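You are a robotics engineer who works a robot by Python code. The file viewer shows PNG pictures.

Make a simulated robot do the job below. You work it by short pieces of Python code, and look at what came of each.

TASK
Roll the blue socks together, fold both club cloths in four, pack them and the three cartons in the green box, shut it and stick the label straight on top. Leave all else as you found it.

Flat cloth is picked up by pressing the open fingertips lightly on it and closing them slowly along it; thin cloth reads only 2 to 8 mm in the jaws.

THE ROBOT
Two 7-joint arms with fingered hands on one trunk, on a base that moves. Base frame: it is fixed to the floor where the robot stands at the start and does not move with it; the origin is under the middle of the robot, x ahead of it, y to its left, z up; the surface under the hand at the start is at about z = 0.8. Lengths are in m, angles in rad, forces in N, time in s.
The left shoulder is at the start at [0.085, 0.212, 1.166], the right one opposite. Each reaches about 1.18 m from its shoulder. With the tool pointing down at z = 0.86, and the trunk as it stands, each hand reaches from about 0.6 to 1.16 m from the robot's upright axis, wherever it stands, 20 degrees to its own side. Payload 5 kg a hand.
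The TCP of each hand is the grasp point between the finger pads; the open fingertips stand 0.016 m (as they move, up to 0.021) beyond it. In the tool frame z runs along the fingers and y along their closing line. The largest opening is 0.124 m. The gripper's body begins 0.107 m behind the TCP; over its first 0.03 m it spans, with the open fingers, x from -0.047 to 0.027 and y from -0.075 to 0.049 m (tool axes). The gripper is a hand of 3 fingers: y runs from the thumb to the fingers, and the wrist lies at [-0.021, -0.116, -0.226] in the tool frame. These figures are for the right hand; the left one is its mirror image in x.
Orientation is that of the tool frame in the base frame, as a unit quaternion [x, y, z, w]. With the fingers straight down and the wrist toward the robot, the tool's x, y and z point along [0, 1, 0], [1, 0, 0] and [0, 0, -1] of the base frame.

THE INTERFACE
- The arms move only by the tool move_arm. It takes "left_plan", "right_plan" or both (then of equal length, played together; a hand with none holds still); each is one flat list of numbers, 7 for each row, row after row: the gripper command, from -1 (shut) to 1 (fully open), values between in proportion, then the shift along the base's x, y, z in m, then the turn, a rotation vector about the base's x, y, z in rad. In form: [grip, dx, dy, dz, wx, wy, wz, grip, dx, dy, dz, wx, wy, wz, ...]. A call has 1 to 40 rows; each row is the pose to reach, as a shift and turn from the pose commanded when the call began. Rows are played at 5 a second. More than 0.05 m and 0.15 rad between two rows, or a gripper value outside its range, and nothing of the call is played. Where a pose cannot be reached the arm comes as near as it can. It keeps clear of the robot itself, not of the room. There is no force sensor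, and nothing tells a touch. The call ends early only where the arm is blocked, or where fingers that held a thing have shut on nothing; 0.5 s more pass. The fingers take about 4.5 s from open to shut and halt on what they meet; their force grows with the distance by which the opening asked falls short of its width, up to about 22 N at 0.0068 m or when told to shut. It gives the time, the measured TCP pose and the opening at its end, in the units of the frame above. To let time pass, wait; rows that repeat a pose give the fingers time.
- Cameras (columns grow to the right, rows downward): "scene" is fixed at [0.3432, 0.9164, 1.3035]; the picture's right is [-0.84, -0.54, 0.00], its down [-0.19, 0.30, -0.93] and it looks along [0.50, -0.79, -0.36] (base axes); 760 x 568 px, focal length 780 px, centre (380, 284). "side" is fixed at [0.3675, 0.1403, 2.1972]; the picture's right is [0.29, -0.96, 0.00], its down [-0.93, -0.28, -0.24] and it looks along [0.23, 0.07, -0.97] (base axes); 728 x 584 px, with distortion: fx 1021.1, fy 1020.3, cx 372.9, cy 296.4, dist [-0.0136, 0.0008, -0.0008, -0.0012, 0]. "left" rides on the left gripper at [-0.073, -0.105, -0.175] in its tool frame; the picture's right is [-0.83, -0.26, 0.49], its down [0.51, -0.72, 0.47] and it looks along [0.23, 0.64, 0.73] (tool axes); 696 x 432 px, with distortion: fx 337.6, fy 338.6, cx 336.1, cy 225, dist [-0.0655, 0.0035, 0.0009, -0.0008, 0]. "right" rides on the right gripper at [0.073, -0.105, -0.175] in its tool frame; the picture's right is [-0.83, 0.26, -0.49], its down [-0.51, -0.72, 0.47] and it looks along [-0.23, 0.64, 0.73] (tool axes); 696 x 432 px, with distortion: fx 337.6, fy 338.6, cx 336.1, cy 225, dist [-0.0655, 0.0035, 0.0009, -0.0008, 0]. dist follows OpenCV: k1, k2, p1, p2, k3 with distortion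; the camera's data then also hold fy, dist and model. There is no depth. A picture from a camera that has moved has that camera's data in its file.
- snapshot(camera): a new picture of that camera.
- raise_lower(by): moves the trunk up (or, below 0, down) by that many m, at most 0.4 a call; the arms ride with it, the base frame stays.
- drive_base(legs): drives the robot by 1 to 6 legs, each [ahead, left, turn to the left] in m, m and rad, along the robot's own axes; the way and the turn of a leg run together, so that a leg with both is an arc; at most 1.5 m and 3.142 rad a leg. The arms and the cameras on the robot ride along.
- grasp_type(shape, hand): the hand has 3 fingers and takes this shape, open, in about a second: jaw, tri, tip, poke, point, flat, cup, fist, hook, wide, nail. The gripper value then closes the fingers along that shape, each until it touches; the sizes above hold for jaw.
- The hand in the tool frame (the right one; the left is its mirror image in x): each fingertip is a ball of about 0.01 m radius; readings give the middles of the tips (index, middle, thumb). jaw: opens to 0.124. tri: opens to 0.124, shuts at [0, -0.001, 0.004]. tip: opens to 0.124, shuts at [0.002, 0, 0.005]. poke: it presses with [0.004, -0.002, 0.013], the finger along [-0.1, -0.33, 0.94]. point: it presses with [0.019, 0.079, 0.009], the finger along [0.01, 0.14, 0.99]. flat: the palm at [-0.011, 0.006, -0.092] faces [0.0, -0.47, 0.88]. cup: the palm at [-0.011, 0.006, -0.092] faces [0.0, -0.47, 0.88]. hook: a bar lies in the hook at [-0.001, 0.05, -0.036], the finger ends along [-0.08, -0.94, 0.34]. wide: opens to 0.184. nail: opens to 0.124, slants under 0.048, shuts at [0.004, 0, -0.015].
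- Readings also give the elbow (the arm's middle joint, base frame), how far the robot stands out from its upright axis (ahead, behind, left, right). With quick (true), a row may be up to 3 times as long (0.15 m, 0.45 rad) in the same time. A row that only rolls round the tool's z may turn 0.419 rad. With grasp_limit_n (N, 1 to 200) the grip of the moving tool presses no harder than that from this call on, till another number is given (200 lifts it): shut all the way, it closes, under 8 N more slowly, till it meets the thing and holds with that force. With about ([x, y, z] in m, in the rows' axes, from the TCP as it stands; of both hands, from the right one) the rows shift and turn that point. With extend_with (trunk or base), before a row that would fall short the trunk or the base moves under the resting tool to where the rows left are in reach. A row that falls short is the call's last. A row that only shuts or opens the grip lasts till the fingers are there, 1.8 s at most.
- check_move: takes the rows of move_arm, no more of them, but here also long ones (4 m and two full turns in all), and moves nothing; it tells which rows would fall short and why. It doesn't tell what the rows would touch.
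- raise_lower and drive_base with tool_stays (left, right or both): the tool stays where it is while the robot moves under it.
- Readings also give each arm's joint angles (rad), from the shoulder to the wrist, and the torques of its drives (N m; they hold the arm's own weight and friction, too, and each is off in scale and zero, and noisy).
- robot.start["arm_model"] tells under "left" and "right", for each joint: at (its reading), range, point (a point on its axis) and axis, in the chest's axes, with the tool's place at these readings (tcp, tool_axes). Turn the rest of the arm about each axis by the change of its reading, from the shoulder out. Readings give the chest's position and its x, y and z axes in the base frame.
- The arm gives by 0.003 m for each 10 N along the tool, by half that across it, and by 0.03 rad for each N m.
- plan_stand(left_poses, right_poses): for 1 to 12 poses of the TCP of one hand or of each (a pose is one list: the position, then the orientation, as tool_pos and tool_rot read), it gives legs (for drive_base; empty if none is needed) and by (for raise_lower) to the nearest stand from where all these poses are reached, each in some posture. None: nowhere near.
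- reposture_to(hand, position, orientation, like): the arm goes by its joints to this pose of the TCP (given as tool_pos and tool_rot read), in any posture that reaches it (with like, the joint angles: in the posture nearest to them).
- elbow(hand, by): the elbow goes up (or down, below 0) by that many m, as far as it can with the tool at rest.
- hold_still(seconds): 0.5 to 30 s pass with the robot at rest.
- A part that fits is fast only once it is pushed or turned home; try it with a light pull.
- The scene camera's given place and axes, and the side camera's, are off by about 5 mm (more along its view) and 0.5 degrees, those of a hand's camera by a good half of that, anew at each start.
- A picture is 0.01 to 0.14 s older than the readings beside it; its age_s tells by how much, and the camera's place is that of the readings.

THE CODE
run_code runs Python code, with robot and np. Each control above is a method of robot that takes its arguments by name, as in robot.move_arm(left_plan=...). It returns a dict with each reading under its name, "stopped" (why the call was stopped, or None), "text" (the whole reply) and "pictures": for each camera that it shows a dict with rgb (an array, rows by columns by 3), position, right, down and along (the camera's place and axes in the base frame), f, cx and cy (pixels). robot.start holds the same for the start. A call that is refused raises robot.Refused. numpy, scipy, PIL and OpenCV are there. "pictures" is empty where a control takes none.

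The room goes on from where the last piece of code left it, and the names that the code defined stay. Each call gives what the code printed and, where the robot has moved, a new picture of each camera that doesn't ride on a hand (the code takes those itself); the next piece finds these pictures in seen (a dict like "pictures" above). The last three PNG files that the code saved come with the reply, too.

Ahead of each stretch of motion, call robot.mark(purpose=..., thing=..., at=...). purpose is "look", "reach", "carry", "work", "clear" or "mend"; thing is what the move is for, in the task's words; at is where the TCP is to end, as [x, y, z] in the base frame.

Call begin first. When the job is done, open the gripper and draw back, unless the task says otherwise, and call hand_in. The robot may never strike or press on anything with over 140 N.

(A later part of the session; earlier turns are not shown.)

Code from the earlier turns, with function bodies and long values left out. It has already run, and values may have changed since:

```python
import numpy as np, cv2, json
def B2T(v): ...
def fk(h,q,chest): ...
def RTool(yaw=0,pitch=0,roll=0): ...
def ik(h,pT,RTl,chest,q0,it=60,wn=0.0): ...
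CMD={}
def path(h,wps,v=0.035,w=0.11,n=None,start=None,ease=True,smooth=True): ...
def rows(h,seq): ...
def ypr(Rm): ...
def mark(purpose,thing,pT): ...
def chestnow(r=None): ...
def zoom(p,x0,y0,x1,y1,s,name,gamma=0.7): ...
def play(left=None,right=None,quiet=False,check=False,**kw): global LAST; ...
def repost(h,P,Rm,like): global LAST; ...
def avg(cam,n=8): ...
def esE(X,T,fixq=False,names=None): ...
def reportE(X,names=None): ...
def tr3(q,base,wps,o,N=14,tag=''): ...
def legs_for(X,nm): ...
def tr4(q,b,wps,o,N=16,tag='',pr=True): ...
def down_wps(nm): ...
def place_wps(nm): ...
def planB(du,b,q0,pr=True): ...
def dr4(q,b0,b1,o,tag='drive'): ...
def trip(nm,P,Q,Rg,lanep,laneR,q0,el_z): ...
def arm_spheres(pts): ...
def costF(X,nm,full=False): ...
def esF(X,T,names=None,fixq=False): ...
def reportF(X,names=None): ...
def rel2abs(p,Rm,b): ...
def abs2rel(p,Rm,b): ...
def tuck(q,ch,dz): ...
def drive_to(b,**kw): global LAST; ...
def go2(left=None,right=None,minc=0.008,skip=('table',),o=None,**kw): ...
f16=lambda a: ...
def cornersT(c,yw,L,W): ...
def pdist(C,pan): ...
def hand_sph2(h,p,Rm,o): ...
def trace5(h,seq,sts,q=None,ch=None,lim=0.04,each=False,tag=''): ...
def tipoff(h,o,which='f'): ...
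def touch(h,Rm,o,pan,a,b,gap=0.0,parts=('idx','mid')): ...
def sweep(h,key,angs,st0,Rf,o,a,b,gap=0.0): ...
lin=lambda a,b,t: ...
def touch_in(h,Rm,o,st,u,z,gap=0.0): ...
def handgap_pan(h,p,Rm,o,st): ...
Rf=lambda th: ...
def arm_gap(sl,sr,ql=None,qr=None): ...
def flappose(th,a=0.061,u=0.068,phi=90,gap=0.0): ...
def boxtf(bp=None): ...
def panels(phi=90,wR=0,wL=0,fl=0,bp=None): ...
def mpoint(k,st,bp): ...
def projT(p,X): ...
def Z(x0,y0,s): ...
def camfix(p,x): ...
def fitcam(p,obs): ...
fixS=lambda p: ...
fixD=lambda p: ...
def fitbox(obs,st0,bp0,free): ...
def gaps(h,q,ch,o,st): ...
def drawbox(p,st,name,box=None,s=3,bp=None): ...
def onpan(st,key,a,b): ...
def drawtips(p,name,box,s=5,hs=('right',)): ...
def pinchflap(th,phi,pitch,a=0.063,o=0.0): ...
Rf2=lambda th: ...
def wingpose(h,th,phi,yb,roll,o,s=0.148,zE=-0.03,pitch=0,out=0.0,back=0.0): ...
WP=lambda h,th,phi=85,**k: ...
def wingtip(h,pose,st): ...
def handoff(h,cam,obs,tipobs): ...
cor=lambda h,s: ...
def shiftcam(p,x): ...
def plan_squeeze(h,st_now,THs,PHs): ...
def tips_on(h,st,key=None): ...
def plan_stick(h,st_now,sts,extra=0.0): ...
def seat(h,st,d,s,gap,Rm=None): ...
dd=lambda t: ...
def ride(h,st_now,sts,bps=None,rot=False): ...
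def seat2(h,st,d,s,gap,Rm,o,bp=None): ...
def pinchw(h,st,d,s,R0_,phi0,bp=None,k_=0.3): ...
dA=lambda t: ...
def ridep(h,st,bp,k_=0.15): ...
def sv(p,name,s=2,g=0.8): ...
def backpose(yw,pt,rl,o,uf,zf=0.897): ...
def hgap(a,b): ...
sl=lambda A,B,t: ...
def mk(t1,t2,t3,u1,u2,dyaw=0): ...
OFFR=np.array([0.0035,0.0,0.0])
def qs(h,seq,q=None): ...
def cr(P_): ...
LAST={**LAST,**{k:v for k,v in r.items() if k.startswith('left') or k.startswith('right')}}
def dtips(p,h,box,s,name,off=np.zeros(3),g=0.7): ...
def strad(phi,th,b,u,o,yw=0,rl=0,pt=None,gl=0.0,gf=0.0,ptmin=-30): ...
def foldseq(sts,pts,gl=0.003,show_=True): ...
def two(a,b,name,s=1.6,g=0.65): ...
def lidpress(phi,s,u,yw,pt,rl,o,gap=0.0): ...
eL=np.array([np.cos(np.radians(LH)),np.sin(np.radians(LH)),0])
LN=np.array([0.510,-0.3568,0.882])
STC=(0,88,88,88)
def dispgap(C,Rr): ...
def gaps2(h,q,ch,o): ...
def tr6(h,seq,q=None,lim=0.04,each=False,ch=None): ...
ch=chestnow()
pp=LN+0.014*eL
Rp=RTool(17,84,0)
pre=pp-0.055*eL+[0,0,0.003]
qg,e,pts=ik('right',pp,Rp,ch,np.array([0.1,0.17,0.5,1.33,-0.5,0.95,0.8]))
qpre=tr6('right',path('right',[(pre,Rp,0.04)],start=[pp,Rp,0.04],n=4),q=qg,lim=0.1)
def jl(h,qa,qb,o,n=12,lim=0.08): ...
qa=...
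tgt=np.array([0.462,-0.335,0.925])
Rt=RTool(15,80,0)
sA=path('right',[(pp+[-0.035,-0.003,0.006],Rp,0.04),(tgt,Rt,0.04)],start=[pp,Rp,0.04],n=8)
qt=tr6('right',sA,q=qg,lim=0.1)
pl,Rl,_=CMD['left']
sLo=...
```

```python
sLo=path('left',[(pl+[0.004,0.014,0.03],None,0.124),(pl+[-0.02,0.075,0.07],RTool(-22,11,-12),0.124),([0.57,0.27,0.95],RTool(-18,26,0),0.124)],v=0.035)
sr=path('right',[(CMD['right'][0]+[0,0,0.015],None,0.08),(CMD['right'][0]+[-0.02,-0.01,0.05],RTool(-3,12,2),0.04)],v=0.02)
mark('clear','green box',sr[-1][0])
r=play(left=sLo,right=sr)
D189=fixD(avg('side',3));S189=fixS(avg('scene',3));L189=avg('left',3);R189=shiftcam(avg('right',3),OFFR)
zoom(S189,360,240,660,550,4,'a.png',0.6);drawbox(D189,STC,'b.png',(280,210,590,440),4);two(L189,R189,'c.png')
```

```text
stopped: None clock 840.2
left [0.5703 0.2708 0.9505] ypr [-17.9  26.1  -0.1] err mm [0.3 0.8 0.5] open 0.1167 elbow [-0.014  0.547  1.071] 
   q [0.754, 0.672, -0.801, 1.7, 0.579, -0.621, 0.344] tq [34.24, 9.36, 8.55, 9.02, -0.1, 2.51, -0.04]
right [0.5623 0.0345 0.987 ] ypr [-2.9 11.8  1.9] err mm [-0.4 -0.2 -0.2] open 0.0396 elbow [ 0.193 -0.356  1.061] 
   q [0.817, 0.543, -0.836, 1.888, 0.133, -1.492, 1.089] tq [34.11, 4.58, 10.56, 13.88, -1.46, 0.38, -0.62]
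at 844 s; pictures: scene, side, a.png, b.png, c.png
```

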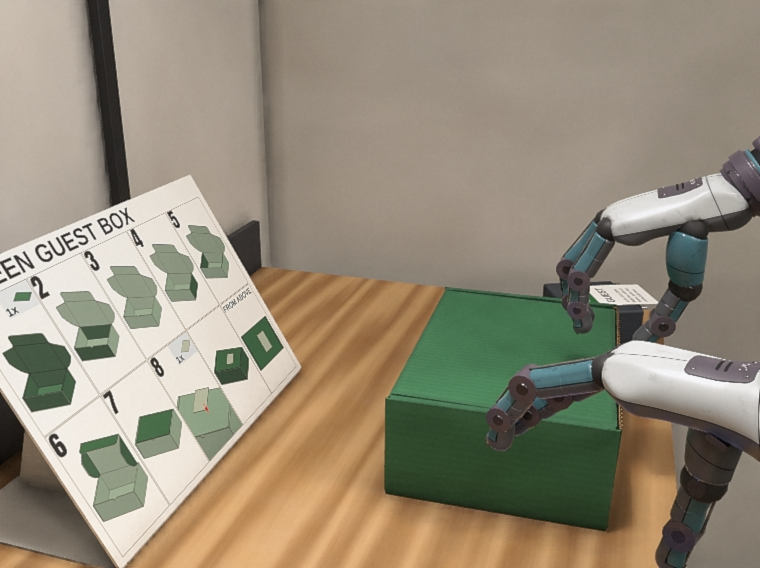

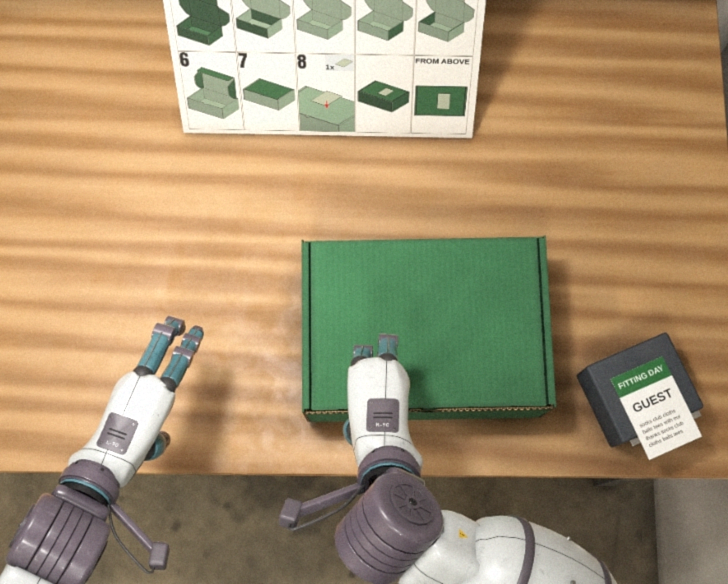

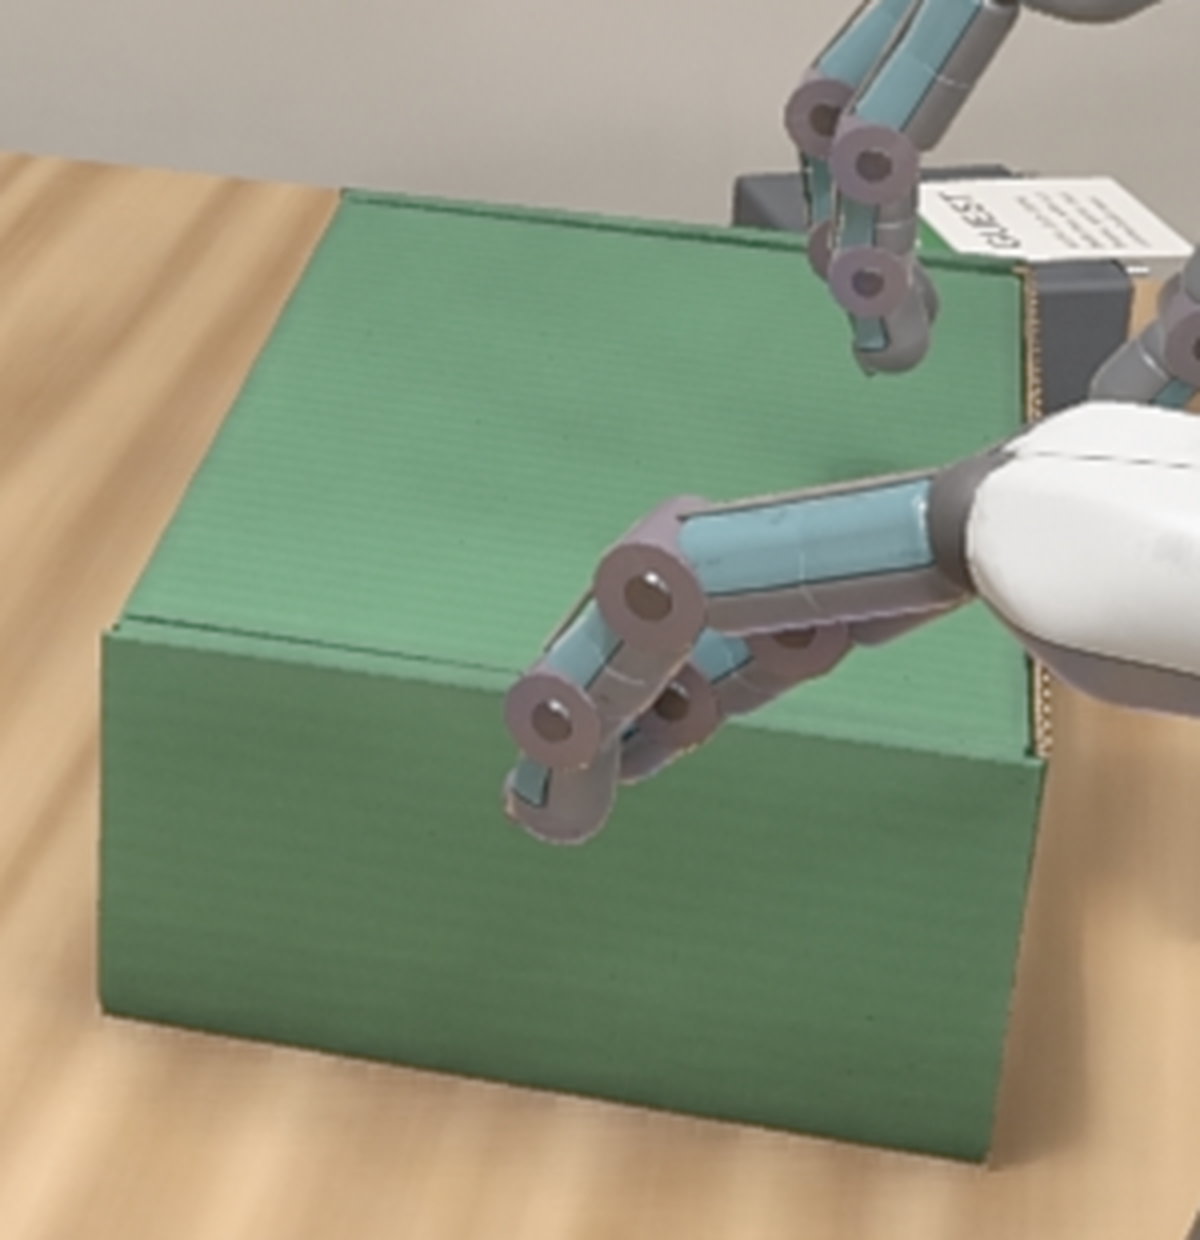

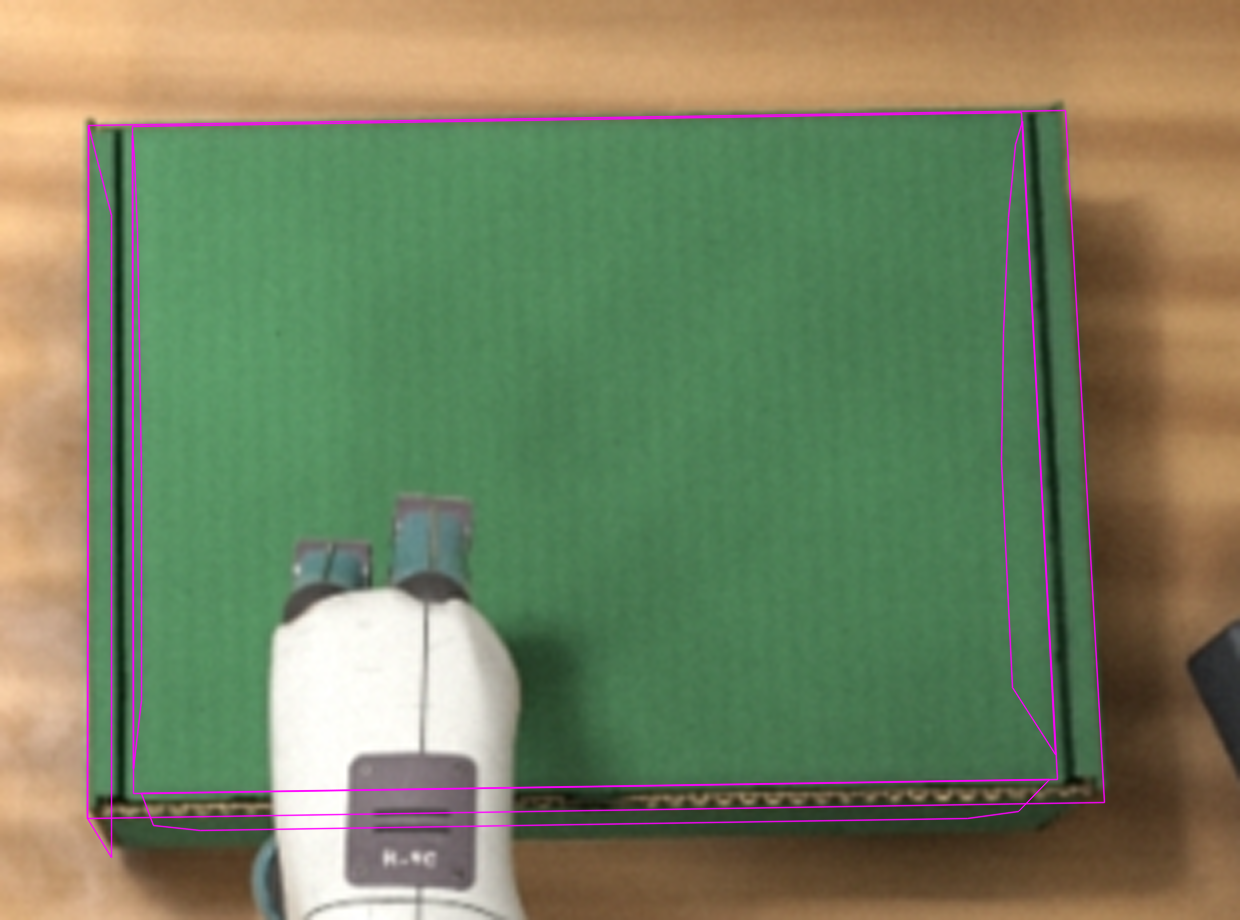

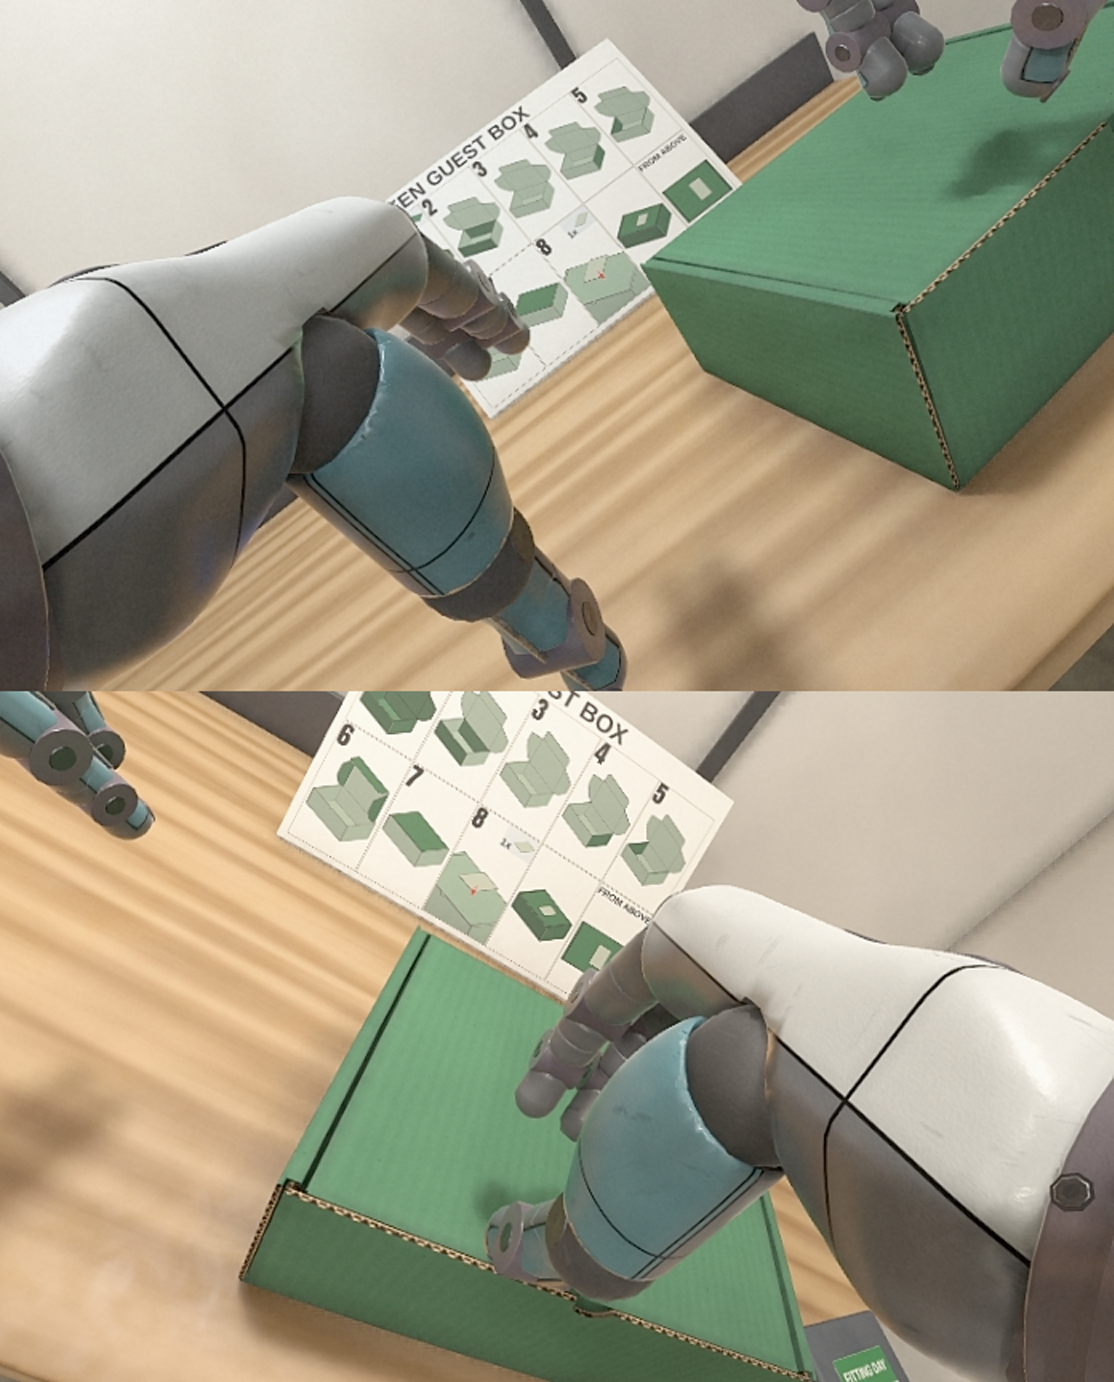

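```python
mark('reach','label',tgt)
r=repost('right',tgt,Rt,qt)
D190=fixD(avg('side',3));S190=fixS(avg('scene',3));R190=avg('right',3)
dtips(S190,'right',(590,230,760,380),6,'a.png');dtips(D190,'right',(560,380,728,584),5,'b.png');sv(R190,'c.png',2,0.7)
```

```text
Traceback (most recent call last):
  File "code415", line 2, in <module>
    r=repost('right',tgt,Rt,qt)
  File "code246", line 7, in repost
    r=robot.reposture_to(hand=h,position=[float(x) for x in T2B(P)],orientation=quatB(Rm),like=[float(x) for x in like]);LAST=r;sync((h,));show(r);print(r['text'].split('\n')[0:2]);return r
Refused: it found no way there; nothing moved
at 845 s; pictures: scene, side
```

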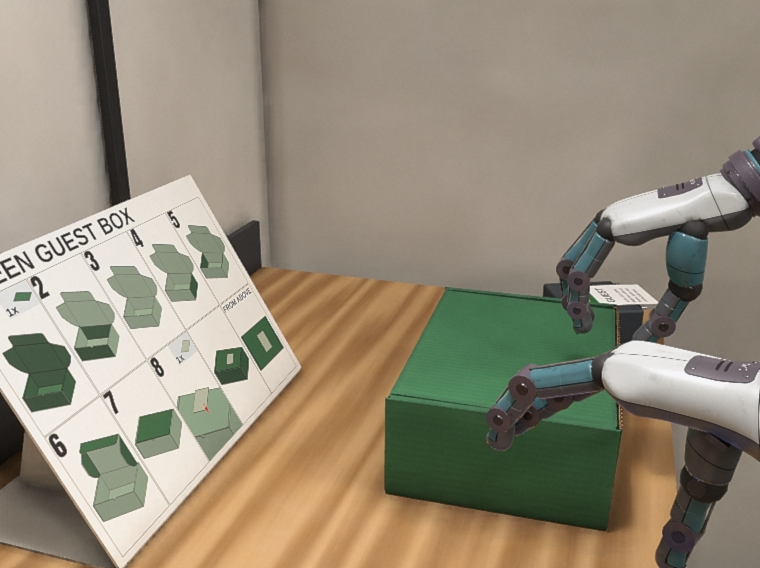

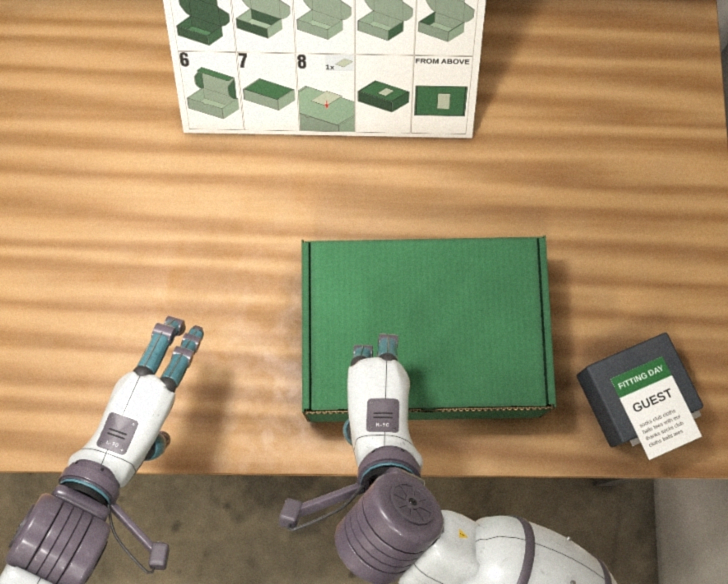

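```python
def dev(h,qa,qb):
    P=np.array([fk(h,qa*(1-t)+qb*t,ch)[0] for t in np.linspace(0,1,21)]);a,b=P[0],P[-1];t=np.clip((P-a)@(b-a)/((b-a)@(b-a)),0,1)
    return round(np.linalg.norm(P-a-t[:,None]*(b-a),axis=1).max(),3),round(np.linalg.norm(P-np.linspace(a,b,21),axis=1).max(),3)
qa=np.array(LAST['right_joint angles']);print(dev('right',qa,qt))
# Cartesian rows all the way, crossing the straight wrist
for y1,y2,r1 in [(0,8,0),(10,15,0),(15,20,0),(20,25,0),(25,25,0),(15,15,15)]:
    w=[([0.545,-0.03,1.0],RTool(y1,35,r1),0.04),([0.53,-0.14,0.985],RTool(y2,62,r1),0.04),([0.49,-0.27,0.95],RTool(17,78,0),0.04),(tgt,Rt,0.04)]
    s=path('right',w,v=0.035,w=0.08);print(y1,y2,r1,len(s));tr6('right',s,lim=0.06)
```

```text
(np.float64(0.146), np.float64(0.198))
0 8 0 21
  right [ 0.11  1.14 -0.81  1.65 -1.82 -1.24  2.8 ] elb [-0.03 -0.6   1.15] err 0.0001 marg 0.2 q6 -0.89 dq 0.2 {'lid': (0.042, 'thb0'), 'wall': (-0.075, 'arm'), 'bF': (0.035, 'thb0'), 'bR': (0.038, 'thb0'), 'disp': (0.035, 'thb0')}
10 15 0 22
  right [-0.07  1.04 -0.52  1.65 -1.97 -1.1   2.85] elb [-0.08 -0.59  1.12] err 0.0001 marg 0.15 q6 -0.62 dq 0.23 {'lid': (0.042, 'thb0'), 'wall': (-0.075, 'arm'), 'bF': (0.035, 'thb0'), 'bR': (0.036, 'thb0'), 'disp': (0.035, 'thb0')}
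15 20 0 23
  right [-0.17  0.91 -0.3   1.65 -2.14 -0.97  2.93] elb [-0.12 -0.56  1.08] err 0.0003 marg 0.07 q6 -0.31 dq 0.37 {'lid': (0.042, 'thb0'), 'wall': (-0.075, 'arm'), 'bF': (0.035, 'thb0'), 'bR': (0.036, 'thb0'), 'disp': (0.035, 'thb0')}
20 25 0 24
  right [ 0.    0.01  0.65  1.65 -0.81  0.86  1.07] elb [-0.16 -0.22  0.9 ] err 0.0002 marg 0.4 q6 0.86 dq 0.27 {'lid': (0.042, 'thb0'), 'wall': (-0.041, 'arm'), 'bF': (0.035, 'thb0'), 'bR': (0.035, 'thb0'), 'disp': (0.035, 'thb0')}
25 25 0 24
  right [-0.04  0.06  0.58  1.65 -0.7   0.81  1.  ] elb [-0.17 -0.25  0.9 ] err 0.0002 marg 0.46 q6 0.81 dq 0.2 {'lid': (0.042, 'thb0'), 'wall': (-0.041, 'arm'), 'bF': (0.035, 'thb0'), 'bR': (0.036, 'thb0'), 'disp': (0.035, 'thb0')}
15 15 15 24
  right [ 0.04 -0.05  0.72  1.65 -0.91  0.91  1.13] elb [-0.15 -0.19  0.9 ] err 0.0001 marg 0.33 q6 0.91 dq 0.37 {'lid': (0.044, 'thb0'), 'wall': (-0.016, 'arm'), 'bF': (0.037, 'thb0'), 'bR': (0.038, 'thb0'), 'disp': (0.035, 'thb0')}
at 845 s; pictures: none, as the robot has not moved
```

```python
def mk2(y1,r1,y2,r2,u1,u2,n1,n2):
    w=[([n1,u1,1.005],RTool(y1,32,r1),0.04),([n2,u2,1.005],RTool(y2,60,r2),0.04),([0.535,-0.22,0.98],RTool(17,76,r2*0.4),0.04),([0.48,-0.305,0.948],RTool(15,79,2),0.04),(tgt,Rt,0.04)]
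    return path('right',w,v=0.04,w=0.085)
for a in [(10,20,18,20,0.02,-0.06,0.58,0.58),(15,25,22,25,0.02,-0.06,0.58,0.58),(25,15,30,12,0.02,-0.06,0.58,0.58),(12,30,20,30,0.0,-0.08,0.57,0.57),(25,25,30,20,0.0,-0.08,0.57,0.57)]:
    s=mk2(*a);print(a,len(s));tr6('right',s,lim=0.12)
s=mk2(15,25,22,25,0.02,-0.06,0.58,0.58);tr6('right',s,each=True,lim=0.1)
```

```text
(10, 20, 18, 20, 0.02, -0.06, 0.58, 0.58) 23
  right [ 0.06 -0.06  0.74  1.65 -0.94  0.93  1.14] elb [-0.14 -0.19  0.9 ] err 0.0002 marg 0.31 q6 0.93 dq 0.34 {'lid': (0.031, 'thb0'), 'wall': (0.045, 'arm'), 'bF': (0.025, 'thb0'), 'bR': (0.025, 'thb0'), 'bL': (0.08, 'thb0'), 'table': (0.077, 'thb0.3'), 'disp': (0.039, 'thb0')}
(15, 25, 22, 25, 0.02, -0.06, 0.58, 0.58) 25
  right [-0.04  0.06  0.58  1.65 -0.7   0.81  1.  ] elb [-0.17 -0.25  0.9 ] err 0.0 marg 0.45 q6 0.81 dq 0.14 {'lid': (0.031, 'thb0'), 'wall': (0.036, 'arm'), 'bF': (0.025, 'thb0'), 'bR': (0.025, 'thb0'), 'bL': (0.08, 'thb0'), 'table': (0.077, 'thb0.3'), 'disp': (0.039, 'thb0')}
(25, 15, 30, 12, 0.02, -0.06, 0.58, 0.58) 26
  right [-0.11  0.19  0.44  1.65 -0.42  0.72  0.8 ] elb [-0.19 -0.31  0.91] err 0.0 marg 0.57 q6 0.72 dq 0.13 {'lid': (0.029, 'thb0'), 'wall': (0.015, 'arm'), 'bF': (0.025, 'thb0'), 'bR': (0.025, 'thb0'), 'bL': (0.081, 'thb0'), 'table': (0.077, 'thb0.3'), 'disp': (0.039, 'thb0')}
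(12, 30, 20, 30, 0.0, -0.08, 0.57, 0.57) 26
  right [-0.02  0.04  0.61  1.65 -0.74  0.82  1.02] elb [-0.17 -0.24  0.9 ] err 0.0 marg 0.43 q6 0.82 dq 0.13 {'lid': (0.032, 'thb0'), 'wall': (0.026, 'arm'), 'bF': (0.026, 'thb0'), 'bR': (0.026, 'thb0'), 'bL': (0.08, 'thb0'), 'table': (0.077, 'thb0.3'), 'disp': (0.039, 'thb0')}
(25, 25, 30, 20, 0.0, -0.08, 0.57, 0.57) 27
  right [-0.13  0.23  0.4   1.65 -0.33  0.7   0.73] elb [-0.19 -0.33  0.92] err 0.0 marg 0.56 q6 0.7 dq 0.13 {'lid': (0.031, 'thb0'), 'wall': (-0.005, 'arm'), 'bF': (0.026, 'thb0'), 'bR': (0.025, 'thb0'), 'bL': (0.081, 'thb0'), 'table': (0.077, 'thb0.3'), 'disp': (0.039, 'thb0')}
     [0.565 0.035 0.989] [-1.9 13.3  4. ] [ 0.8   0.56 -0.82  1.9   0.13 -1.44  1.1 ] [ 0.19 -0.36  1.06] {'lid': (0.05, 'thb0'), 'bF': (0.048, 'thb0'), 'bL': (0.08, 'thb0')}
     [0.567 0.034 0.992] [-0.6 14.8  6.3] [ 0.78  0.58 -0.81  1.91  0.13 -1.38  1.11] [ 0.18 -0.37  1.06] {'lid': (0.051, 'thb0'), 'bF': (0.049, 'thb0'), 'bL': (0.082, 'thb0')}
     [0.57  0.033 0.994] [ 0.9 16.5  8.7] [ 0.76  0.6  -0.79  1.92  0.13 -1.31  1.13] [ 0.17 -0.38  1.06] {'lid': (0.052, 'thb0'), 'wall': (0.096, 'arm'), 'bF': (0.05, 'thb0'), 'bL': (0.083, 'thb0')}
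     [0.572 0.032 0.997] [ 2.6 18.5 11.4] [ 0.74  0.62 -0.78  1.93  0.13 -1.23  1.14] [ 0.16 -0.39  1.06] {'lid': (0.053, 'thb0'), 'wall': (0.086, 'arm'), 'bF': (0.052, 'thb0'), 'bL': (0.085, 'thb0')}
     [0.575 0.031 0.999] [ 4.6 20.7 14.1] [ 0.71  0.64 -0.76  1.94  0.12 -1.15  1.16] [ 0.15 -0.41  1.05] {'lid': (0.054, 'thb0'), 'wall': (0.075, 'arm'), 'bF': (0.053, 'thb0'), 'bL': (0.087, 'thb0')}
     [0.577 0.029 1.002] [ 6.9 23.2 16.9] [ 0.68  0.66 -0.74  1.94  0.12 -1.05  1.18] [ 0.14 -0.42  1.05] {'lid': (0.055, 'thb0'), 'wall': (0.064, 'arm'), 'bF': (0.054, 'thb0'), 'bL': (0.09, 'thb0')}
     [0.579 0.026 1.003] [ 9.5 26.  19.8] [ 0.65  0.68 -0.72  1.94  0.11 -0.95  1.21] [ 0.13 -0.43  1.05] {'lid': (0.056, 'thb0'), 'wall': (0.053, 'arm'), 'bF': (0.055, 'thb0'), 'bL': (0.092, 'thb0')}
     [0.58  0.023 1.005] [12.3 29.1 22.7] [ 0.61  0.7  -0.69  1.94  0.09 -0.84  1.23] [ 0.12 -0.44  1.05] {'lid': (0.056, 'thb0'), 'wall': (0.043, 'arm'), 'bF': (0.055, 'thb0'), 'bL': (0.095, 'thb0')}
     [0.58  0.019 1.005] [15.2 32.8 25. ] [ 0.57  0.71 -0.66  1.93  0.06 -0.73  1.26] [ 0.11 -0.44  1.04] {'lid': (0.055, 'thb0'), 'wall': (0.036, 'arm'), 'bF': (0.055, 'thb0'), 'bL': (0.097, 'thb0')}
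     [0.58  0.012 1.005] [16.4 37.8 25.3] [ 0.5   0.69 -0.61  1.93 -0.07 -0.66  1.31] [ 0.08 -0.44  1.03] {'lid': (0.053, 'thb0'), 'wall': (0.04, 'arm'), 'bF': (0.053, 'thb0')}
     [0.58  0.    1.005] [17.7 43.  25.4] [ 0.42  0.66 -0.54  1.92 -0.19 -0.58  1.35] [ 0.06 -0.44  1.01] {'lid': (0.051, 'thb0'), 'wall': (0.044, 'arm'), 'bF': (0.051, 'thb0')}
     [ 0.58  -0.016  1.005] [19.  48.2 25.4] [ 0.34  0.62 -0.46  1.91 -0.31 -0.48  1.39] [ 0.03 -0.43  0.99] {'lid': (0.049, 'thb0'), 'wall': (0.052, 'arm'), 'bF': (0.049, 'thb0')}
     [ 0.58  -0.034  1.005] [20.4 53.4 25.3] [ 0.27  0.56 -0.36  1.9  -0.44 -0.37  1.43] [ 0.   -0.41  0.97] {'lid': (0.048, 'thb0'), 'wall': (0.068, 'arm'), 'bF': (0.048, 'thb0')}
     [ 0.58  -0.054  1.005] [21.6 58.6 25.1] [ 0.2   0.48 -0.25  1.87 -0.55 -0.24  1.45] [-0.03 -0.39  0.95] {'lid': (0.047, 'thb0'), 'wall': (0.093, 'arm'), 'bF': (0.047, 'thb0')}
     [ 0.579 -0.077  1.004] [21.5 62.3 22.7] [ 0.15  0.4  -0.15  1.86 -0.65 -0.14  1.44] [-0.05 -0.36  0.93] {'lid': (0.044, 'thb0.3'), 'bF': (0.044, 'thb0.7'), 'bR': (0.095, 'thb2.3')}
     [ 0.573 -0.107  1.001] [20.7 65.5 19.7] [ 0.1   0.33 -0.04  1.85 -0.73 -0.02  1.41] [-0.08 -0.33  0.92] {'lid': (0.04, 'thb0.3'), 'bF': (0.039, 'thb0.7'), 'bR': (0.073, 'thb1.7')}
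     [ 0.564 -0.14   0.996] [19.8 68.6 16.8] [ 0.07  0.24  0.08  1.83 -0.79  0.11  1.36] [-0.1  -0.3   0.91] {'lid': (0.035, 'thb0'), 'bF': (0.033, 'thb0.3'), 'bR': (0.049, 'thb1')}
     [ 0.553 -0.173  0.99 ] [18.8 71.6 14. ] [ 0.04  0.16  0.2   1.82 -0.81  0.25  1.3 ] [-0.12 -0.27  0.9 ] {'lid': (0.031, 'thb0'), 'bF': (0.028, 'thb0'), 'bR': (0.03, 'thb0')}
     [ 0.541 -0.205  0.983] [17.6 74.5 11.3] [ 0.04  0.09  0.3   1.79 -0.8   0.38  1.22] [-0.13 -0.24  0.9 ] {'lid': (0.033, 'thb0'), 'bF': (0.025, 'thb0'), 'bR': (0.025, 'thb0'), 'disp': (0.088, 'thb2')}
     [ 0.529 -0.232  0.977] [16.7 76.4  8.8] [ 0.03  0.06  0.38  1.77 -0.79  0.48  1.16] [-0.14 -0.23  0.9 ] {'lid': (0.053, 'thb0'), 'bF': (0.038, 'thb0'), 'bR': (0.038, 'thb0'), 'disp': (0.068, 'thb1.3')}
     [ 0.513 -0.258  0.969] [16.2 77.3  6.5] [ 0.01  0.06  0.43  1.76 -0.77  0.55  1.13] [-0.15 -0.24  0.9 ] {'lid': (0.079, 'thb0'), 'bF': (0.064, 'thb0'), 'bR': (0.064, 'thb0'), 'disp': (0.052, 'thb0.7')}
     [ 0.496 -0.282  0.959] [15.6 78.1  4.3] [-0.01  0.06  0.48  1.74 -0.75  0.62  1.09] [-0.16 -0.24  0.9 ] {'bF': (0.092, 'thb0'), 'bR': (0.091, 'thb0'), 'disp': (0.042, 'thb0')}
     [ 0.482 -0.302  0.949] [15.1 78.9  2.3] [-0.03  0.05  0.52  1.72 -0.74  0.69  1.05] [-0.17 -0.24  0.9 ] {'table': (0.094, 'thb1'), 'disp': (0.039, 'thb0')}
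     [ 0.471 -0.32   0.938] [15.  79.5  1. ] [-0.03  0.06  0.56  1.69 -0.72  0.75  1.02] [-0.17 -0.24  0.9 ] {'wall': (0.089, 'arm'), 'table': (0.086, 'thb0.7'), 'disp': (0.044, 'thb0')}
     [ 0.462 -0.335  0.925] [15. 80.  0.] [-0.04  0.06  0.58  1.65 -0.7   0.81  1.  ] [-0.17 -0.25  0.9 ] {'wall': (0.073, 'arm'), 'table': (0.077, 'thb0.3'), 'disp': (0.053, 'thb0')}
  right [-0.04  0.06  0.58  1.65 -0.7   0.81  1.  ] elb [-0.17 -0.25  0.9 ] err 0.0 marg 0.45 q6 0.81 dq 0.14 {'lid': (0.031, 'thb0'), 'wall': (0.036, 'arm'), 'bF': (0.025, 'thb0'), 'bR': (0.025, 'thb0'), 'bL': (0.08, 'thb0'), 'table': (0.077, 'thb0.3'), 'disp': (0.039, 'thb0')}
at 845 s; pictures: none, as the robot has not moved
```

```python
def mk3(y1,r1,y2,r2,u1,u2,y3,r3):
    w=[([0.575,u1,1.005],RTool(y1,35,r1),0.04),([0.575,u2,1.01],RTool(y2,61,r2),0.04),([0.53,-0.21,0.992],RTool(y3,75,r3),0.04),([0.477,-0.305,0.952],RTool(15,79,2),0.04),(tgt,Rt,0.04)]
    return path('right',w,v=0.04,w=0.085)
def ev(s):
    q=qa.copy();wl=9;dq=0;el=-9
    for p,Rm,o in s:
        qp=q;q,e,pts=ik('right',p,Rm,ch,q);dq=max(dq,np.abs(q-qp).max());wl=min(wl,min(c[1]-r_+0.555 for c,r_ in arm_spheres(pts)));el=max(el,pts[3][1])
    return round(wl,3),round(dq,2),round(el,2),np.round(q,2).tolist()
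res=[]
for y1,r1 in [(5,10),(8,15),(12,10),(12,18)]:
  for y2,r2 in [(20,20),(25,15),(25,22),(30,15)]:
    for u1,u2 in [(0.035,-0.02),(0.02,-0.05)]:
      for y3,r3 in [(18,8),(22,10)]:
        a=(y1,r1,y2,r2,u1,u2,y3,r3);e_=ev(mk3(*a))
        if e_[1]<0.2 and e_[3][5]>0: res.append((e_,a))
for r_ in sorted(res,key=lambda x:-x[0][0])[:12]: print(r_)
```

```text
((np.float64(0.052), np.float64(0.18), np.float64(-0.2), [0.01, -0.01, 0.67, 1.65, -0.84, 0.87, 1.09]), (12, 18, 25, 22, 0.035, -0.02, 18, 8))
((np.float64(0.052), np.float64(0.18), np.float64(-0.21), [0.01, -0.0, 0.66, 1.65, -0.83, 0.87, 1.08]), (12, 18, 25, 22, 0.035, -0.02, 22, 10))
((np.float64(0.049), np.float64(0.19), np.float64(-0.2), [0.01, -0.01, 0.67, 1.65, -0.84, 0.87, 1.09]), (12, 18, 25, 15, 0.035, -0.02, 22, 10))
((np.float64(0.042), np.float64(0.17), np.float64(-0.22), [-0.02, 0.03, 0.62, 1.65, -0.76, 0.83, 1.04]), (12, 18, 30, 15, 0.035, -0.02, 18, 8))
((np.float64(0.042), np.float64(0.17), np.float64(-0.23), [-0.02, 0.04, 0.61, 1.65, -0.75, 0.83, 1.03]), (12, 18, 30, 15, 0.035, -0.02, 22, 10))
((np.float64(0.036), np.float64(0.16), np.float64(-0.21), [0.0, 0.01, 0.65, 1.65, -0.81, 0.86, 1.07]), (12, 18, 25, 22, 0.02, -0.05, 18, 8))
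((np.float64(0.036), np.float64(0.18), np.float64(-0.21), [-0.0, 0.01, 0.64, 1.65, -0.8, 0.85, 1.06]), (12, 18, 25, 22, 0.02, -0.05, 22, 10))
((np.float64(0.034), np.float64(0.18), np.float64(-0.2), [0.01, -0.01, 0.67, 1.65, -0.84, 0.87, 1.09]), (8, 15, 30, 15, 0.035, -0.02, 18, 8))
((np.float64(0.034), np.float64(0.18), np.float64(-0.21), [0.01, -0.0, 0.66, 1.65, -0.83, 0.87, 1.08]), (8, 15, 30, 15, 0.035, -0.02, 22, 10))
((np.float64(0.034), np.float64(0.16), np.float64(-0.21), [-0.0, 0.01, 0.64, 1.65, -0.8, 0.85, 1.06]), (12, 10, 30, 15, 0.035, -0.02, 18, 8))
((np.float64(0.034), np.float64(0.17), np.float64(-0.22), [-0.01, 0.02, 0.64, 1.65, -0.79, 0.85, 1.05]), (12, 10, 30, 15, 0.035, -0.02, 22, 10))
((np.float64(0.033), np.float64(0.19), np.float64(-0.21), [0.01, -0.0, 0.66, 1.65, -0.83, 0.87, 1.08]), (12, 18, 25, 15, 0.02, -0.05, 18, 8))
at 845 s; pictures: none, as the robot has not moved
```

```python
sP=mk3(12,18,30,15,0.035,-0.02,22,10);print(len(sP));tr6('right',sP,each=True,lim=0.07)
print(robot.check_move(right_plan=rows('right',sP))['text'])
```

```text
25
     [0.564 0.035 0.989] [-2.  13.8  3.6] [ 0.8   0.56 -0.83  1.9   0.11 -1.44  1.1 ] [ 0.19 -0.36  1.06] {'lid': (0.05, 'thb0'), 'bF': (0.047, 'thb0')}
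     [0.566 0.035 0.992] [-0.8 15.9  5.4] [ 0.78  0.57 -0.82  1.92  0.1  -1.38  1.12] [ 0.18 -0.37  1.06] {'lid': (0.051, 'thb0'), 'bF': (0.048, 'thb0')}
     [0.568 0.035 0.994] [ 0.7 18.3  7.3] [ 0.76  0.59 -0.81  1.93  0.08 -1.32  1.14] [ 0.17 -0.38  1.06] {'lid': (0.051, 'thb0'), 'bF': (0.049, 'thb0')}
     [0.57  0.035 0.996] [ 2.4 20.9  9.4] [ 0.74  0.61 -0.8   1.94  0.05 -1.25  1.16] [ 0.16 -0.39  1.05] {'lid': (0.052, 'thb0'), 'bF': (0.05, 'thb0')}
     [0.572 0.035 0.999] [ 4.3 23.8 11.5] [ 0.71  0.63 -0.79  1.95  0.02 -1.17  1.19] [ 0.15 -0.4   1.05] {'lid': (0.052, 'thb0'), 'bF': (0.051, 'thb0')}
     [0.573 0.035 1.001] [ 6.4 27.1 13.6] [ 0.68  0.65 -0.78  1.96 -0.02 -1.08  1.22] [ 0.14 -0.41  1.05] {'lid': (0.053, 'thb0'), 'bF': (0.052, 'thb0')}
     [0.574 0.035 1.003] [ 8.8 30.5 15.6] [ 0.64  0.66 -0.76  1.96 -0.06 -0.99  1.26] [ 0.13 -0.42  1.04] {'lid': (0.053, 'thb0'), 'wall': (0.062, 'arm'), 'bF': (0.053, 'thb0')}
     [0.575 0.035 1.005] [11.5 34.3 17.7] [ 0.61  0.67 -0.74  1.96 -0.12 -0.89  1.3 ] [ 0.12 -0.42  1.04] {'lid': (0.053, 'thb0'), 'wall': (0.056, 'arm'), 'bF': (0.053, 'thb0')}
     [0.575 0.034 1.006] [14.6 38.6 18.1] [ 0.57  0.67 -0.72  1.95 -0.2  -0.79  1.34] [ 0.11 -0.43  1.03] {'lid': (0.053, 'thb0'), 'wall': (0.051, 'arm'), 'bF': (0.052, 'thb0')}
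     [0.575 0.028 1.007] [17.7 43.2 17.9] [ 0.52  0.68 -0.69  1.94 -0.29 -0.69  1.38] [ 0.09 -0.43  1.03] {'lid': (0.052, 'thb0'), 'wall': (0.045, 'arm'), 'bF': (0.052, 'thb0')}
     [0.575 0.02  1.008] [20.9 47.8 17.5] [ 0.46  0.68 -0.64  1.93 -0.4  -0.58  1.43] [ 0.07 -0.44  1.02] {'lid': (0.052, 'thb0'), 'wall': (0.041, 'arm'), 'bF': (0.051, 'thb0')}
     [0.575 0.008 1.009] [24.1 52.4 16.9] [ 0.4   0.66 -0.57  1.91 -0.51 -0.45  1.48] [ 0.05 -0.44  1.01] {'lid': (0.051, 'thb0'), 'wall': (0.042, 'arm'), 'bF': (0.051, 'thb0')}
     [ 0.575 -0.006  1.01 ] [27.2 56.9 16. ] [ 0.33  0.62 -0.47  1.88 -0.64 -0.3   1.54] [ 0.02 -0.43  0.99] {'lid': (0.05, 'thb0'), 'wall': (0.051, 'arm'), 'bF': (0.05, 'thb0')}
     [ 0.575 -0.021  1.01 ] [29.9 61.2 14.9] [ 0.25  0.54 -0.34  1.84 -0.77 -0.13  1.57] [-0.   -0.41  0.97] {'lid': (0.049, 'thb0'), 'bF': (0.049, 'thb0.3')}
     [ 0.572 -0.047  1.009] [28.4 64.  13.8] [ 0.18  0.45 -0.21  1.84 -0.85 -0.04  1.55] [-0.04 -0.38  0.94] {'lid': (0.047, 'thb0.3'), 'bF': (0.047, 'thb0.7')}
     [ 0.565 -0.084  1.006] [26.9 66.7 12.7] [ 0.12  0.36 -0.06  1.84 -0.91  0.08  1.52] [-0.07 -0.35  0.93] {'lid': (0.045, 'thb0'), 'bF': (0.043, 'thb0.3')}
     [ 0.555 -0.126  1.003] [25.3 69.4 11.8] [ 0.07  0.27  0.08  1.83 -0.92  0.21  1.46] [-0.1  -0.31  0.91] {'lid': (0.042, 'thb0'), 'bF': (0.04, 'thb0'), 'bR': (0.06, 'thb1')}
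     [ 0.543 -0.167  0.998] [23.8 72.  10.9] [ 0.04  0.2   0.21  1.82 -0.9   0.33  1.4 ] [-0.12 -0.29  0.91] {'lid': (0.041, 'thb0'), 'bF': (0.038, 'thb0'), 'bR': (0.04, 'thb0')}
     [ 0.532 -0.204  0.993] [22.3 74.5 10.1] [ 0.03  0.14  0.31  1.8  -0.87  0.44  1.33] [-0.13 -0.27  0.9 ] {'lid': (0.046, 'thb0'), 'bF': (0.038, 'thb0'), 'bR': (0.038, 'thb0')}
     [ 0.52  -0.233  0.987] [20.5 75.8  8.2] [ 0.01  0.11  0.38  1.79 -0.85  0.51  1.27] [-0.14 -0.26  0.9 ] {'lid': (0.063, 'thb0'), 'bF': (0.05, 'thb0'), 'bR': (0.049, 'thb0')}
     [ 0.505 -0.259  0.977] [18.6 76.9  6. ] [-0.01  0.08  0.44  1.78 -0.83  0.57  1.21] [-0.15 -0.25  0.9 ] {'disp': (0.061, 'thb0.3')}
     [ 0.49  -0.283  0.965] [16.8 77.9  4. ] [-0.02  0.05  0.5   1.76 -0.81  0.64  1.15] [-0.16 -0.24  0.9 ] {'disp': (0.05, 'thb0')}
     [ 0.478 -0.303  0.953] [15.1 78.9  2.2] [-0.02  0.03  0.55  1.73 -0.79  0.7   1.09] [-0.17 -0.23  0.9 ] {'disp': (0.044, 'thb0')}
     [ 0.469 -0.321  0.94 ] [15.  79.5  1. ] [-0.02  0.03  0.58  1.69 -0.77  0.77  1.06] [-0.17 -0.23  0.9 ] {'disp': (0.046, 'thb0')}
     [ 0.462 -0.335  0.925] [15. 80.  0.] [-0.02  0.04  0.61  1.65 -0.75  0.83  1.03] [-0.17 -0.23  0.9 ] {'disp': (0.053, 'thb0')}
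  right [-0.02  0.04  0.61  1.65 -0.75  0.83  1.03] elb [-0.17 -0.23  0.9 ] err 0.0001 marg 0.43 q6 0.83 dq 0.17 {'lid': (0.041, 'thb0'), 'wall': (0.041, 'arm'), 'bF': (0.038, 'thb0'), 'bR': (0.038, 'thb0'), 'disp': (0.044, 'thb0')}
every row is in reach
right fingertips at the last pose, as now bent (base frame): [[0.541, -0.18, 0.953], [0.552, -0.201, 0.953], [0.536, -0.193, 0.894]]
at 847 s; pictures: scene, side
```

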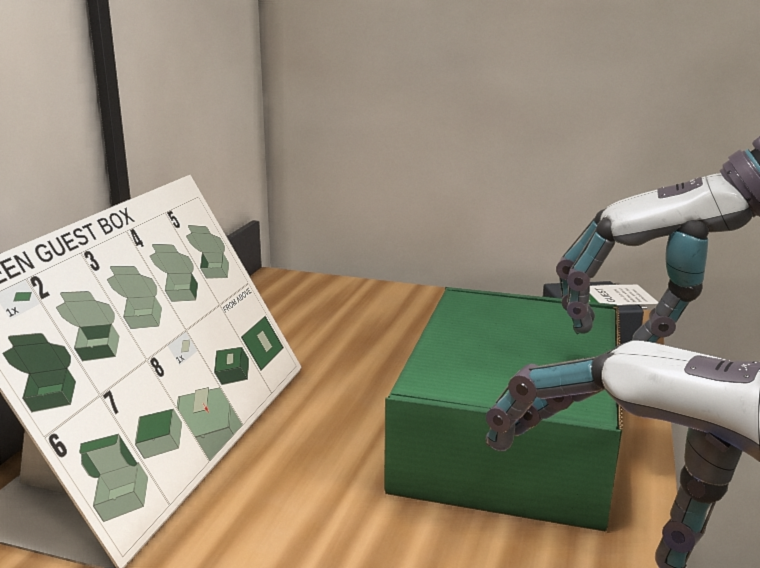

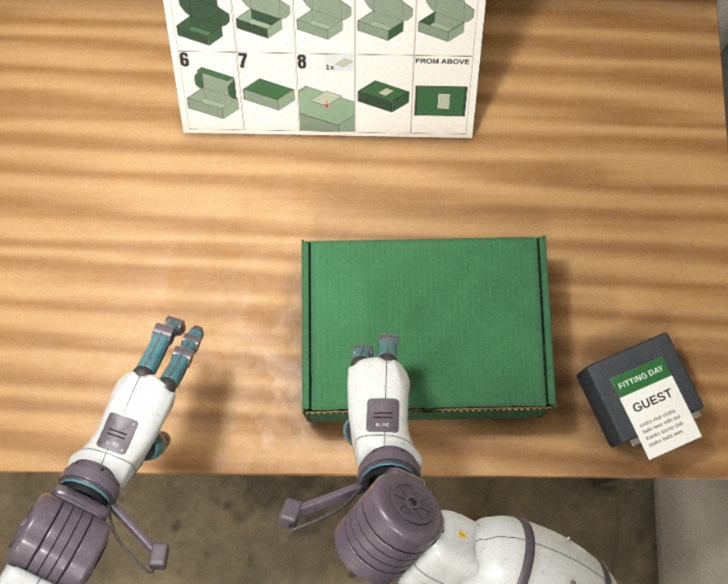

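```python
mark('reach','label',pp)
r=play(right=sP[:16])
q=np.array(LAST['right_joint angles'])
if q[5]>-0.1 and B2T(LAST['right_elbow'])[1]>-0.40 and not r['stopped']:
    pre=pp+np.array([-0.042,-0.004,0.002])
    s=path('right',[([0.535,-0.20,0.993],RTool(22,74.5,10),0.04),([0.48,-0.305,0.948],RTool(16,79,2),0.04),(pre+[-0.008,0.012,0.022],RTool(16.5,82,0),0.04),(pre,Rp,0.04)],v=0.04,w=0.085)
    tr6('right',s,lim=0.07)
    r=play(right=s)
D190=fixD(avg('side',3));S190=fixS(avg('scene',3));R190=avg('right',3)
dtips(S190,'right',(590,230,760,380),6,'a.png');dtips(D190,'right',(560,380,728,584),5,'b.png');sv(R190,'c.png',2,0.7)
```

```text
stopped: None clock 851.4
left [0.5701 0.2701 0.9497] ypr [-18.   26.   -0.2] err mm [ 0.1  0.1 -0.3] open 0.1167 elbow [-0.015  0.546  1.072] 
   q [0.75, 0.672, -0.801, 1.7, 0.579, -0.62, 0.346] tq [32.93, 9.84, 9.06, 10.01, -0.37, 2.45, 0.02]
right [ 0.5639 -0.083   1.0062] ypr [27.  66.4 12.8] err mm [-0.8  0.6 -0.2] open 0.0396 elbow [-0.071 -0.351  0.928] 
   q [0.113, 0.37, -0.072, 1.841, -0.84, 0.072, 1.459] tq [18.87, 11.07, 4.21, 19.3, 0.13, 0.16, -0.68]
  right [ 0.06  0.09  0.62  1.41 -0.65  1.01  0.92] elb [-0.12 -0.25  0.9 ] err 0.0 marg 0.46 q6 1.01 dq 0.11 {'lid': (0.041, 'thb0'), 'wall': (0.046, 'arm'), 'bF': (0.036, 'thb0'), 'bR': (0.036, 'thb0'), 'table': (0.03, 'thb0.7'), 'disp': (0.038, 'thb0')}
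stopped: None clock 854.9
left [0.5698 0.2704 0.9502] ypr [-18.   26.2  -0.1] err mm [-0.2  0.4  0.2] open 0.1167 elbow [-0.015  0.546  1.072] 
   q [0.75, 0.672, -0.801, 1.698, 0.579, -0.62, 0.344] tq [33.22, 10.01, 9.44, 9.13, -0.16, 2.53, -0.08]
right [ 0.4815 -0.3554  0.8834] ypr [17.1 84.1 -0.1] err mm [ 0.7 -0.2 -0.6] open 0.0396 elbow [-0.136 -0.289  0.907] 
   q [0.012, 0.168, 0.517, 1.408, -0.485, 0.96, 0.822] tq [11.81, 15.64, 0.69, 18.17, 0.99, 0.56, -0.68]
at 858 s; pictures: scene, side, a.png, b.png, c.png
```

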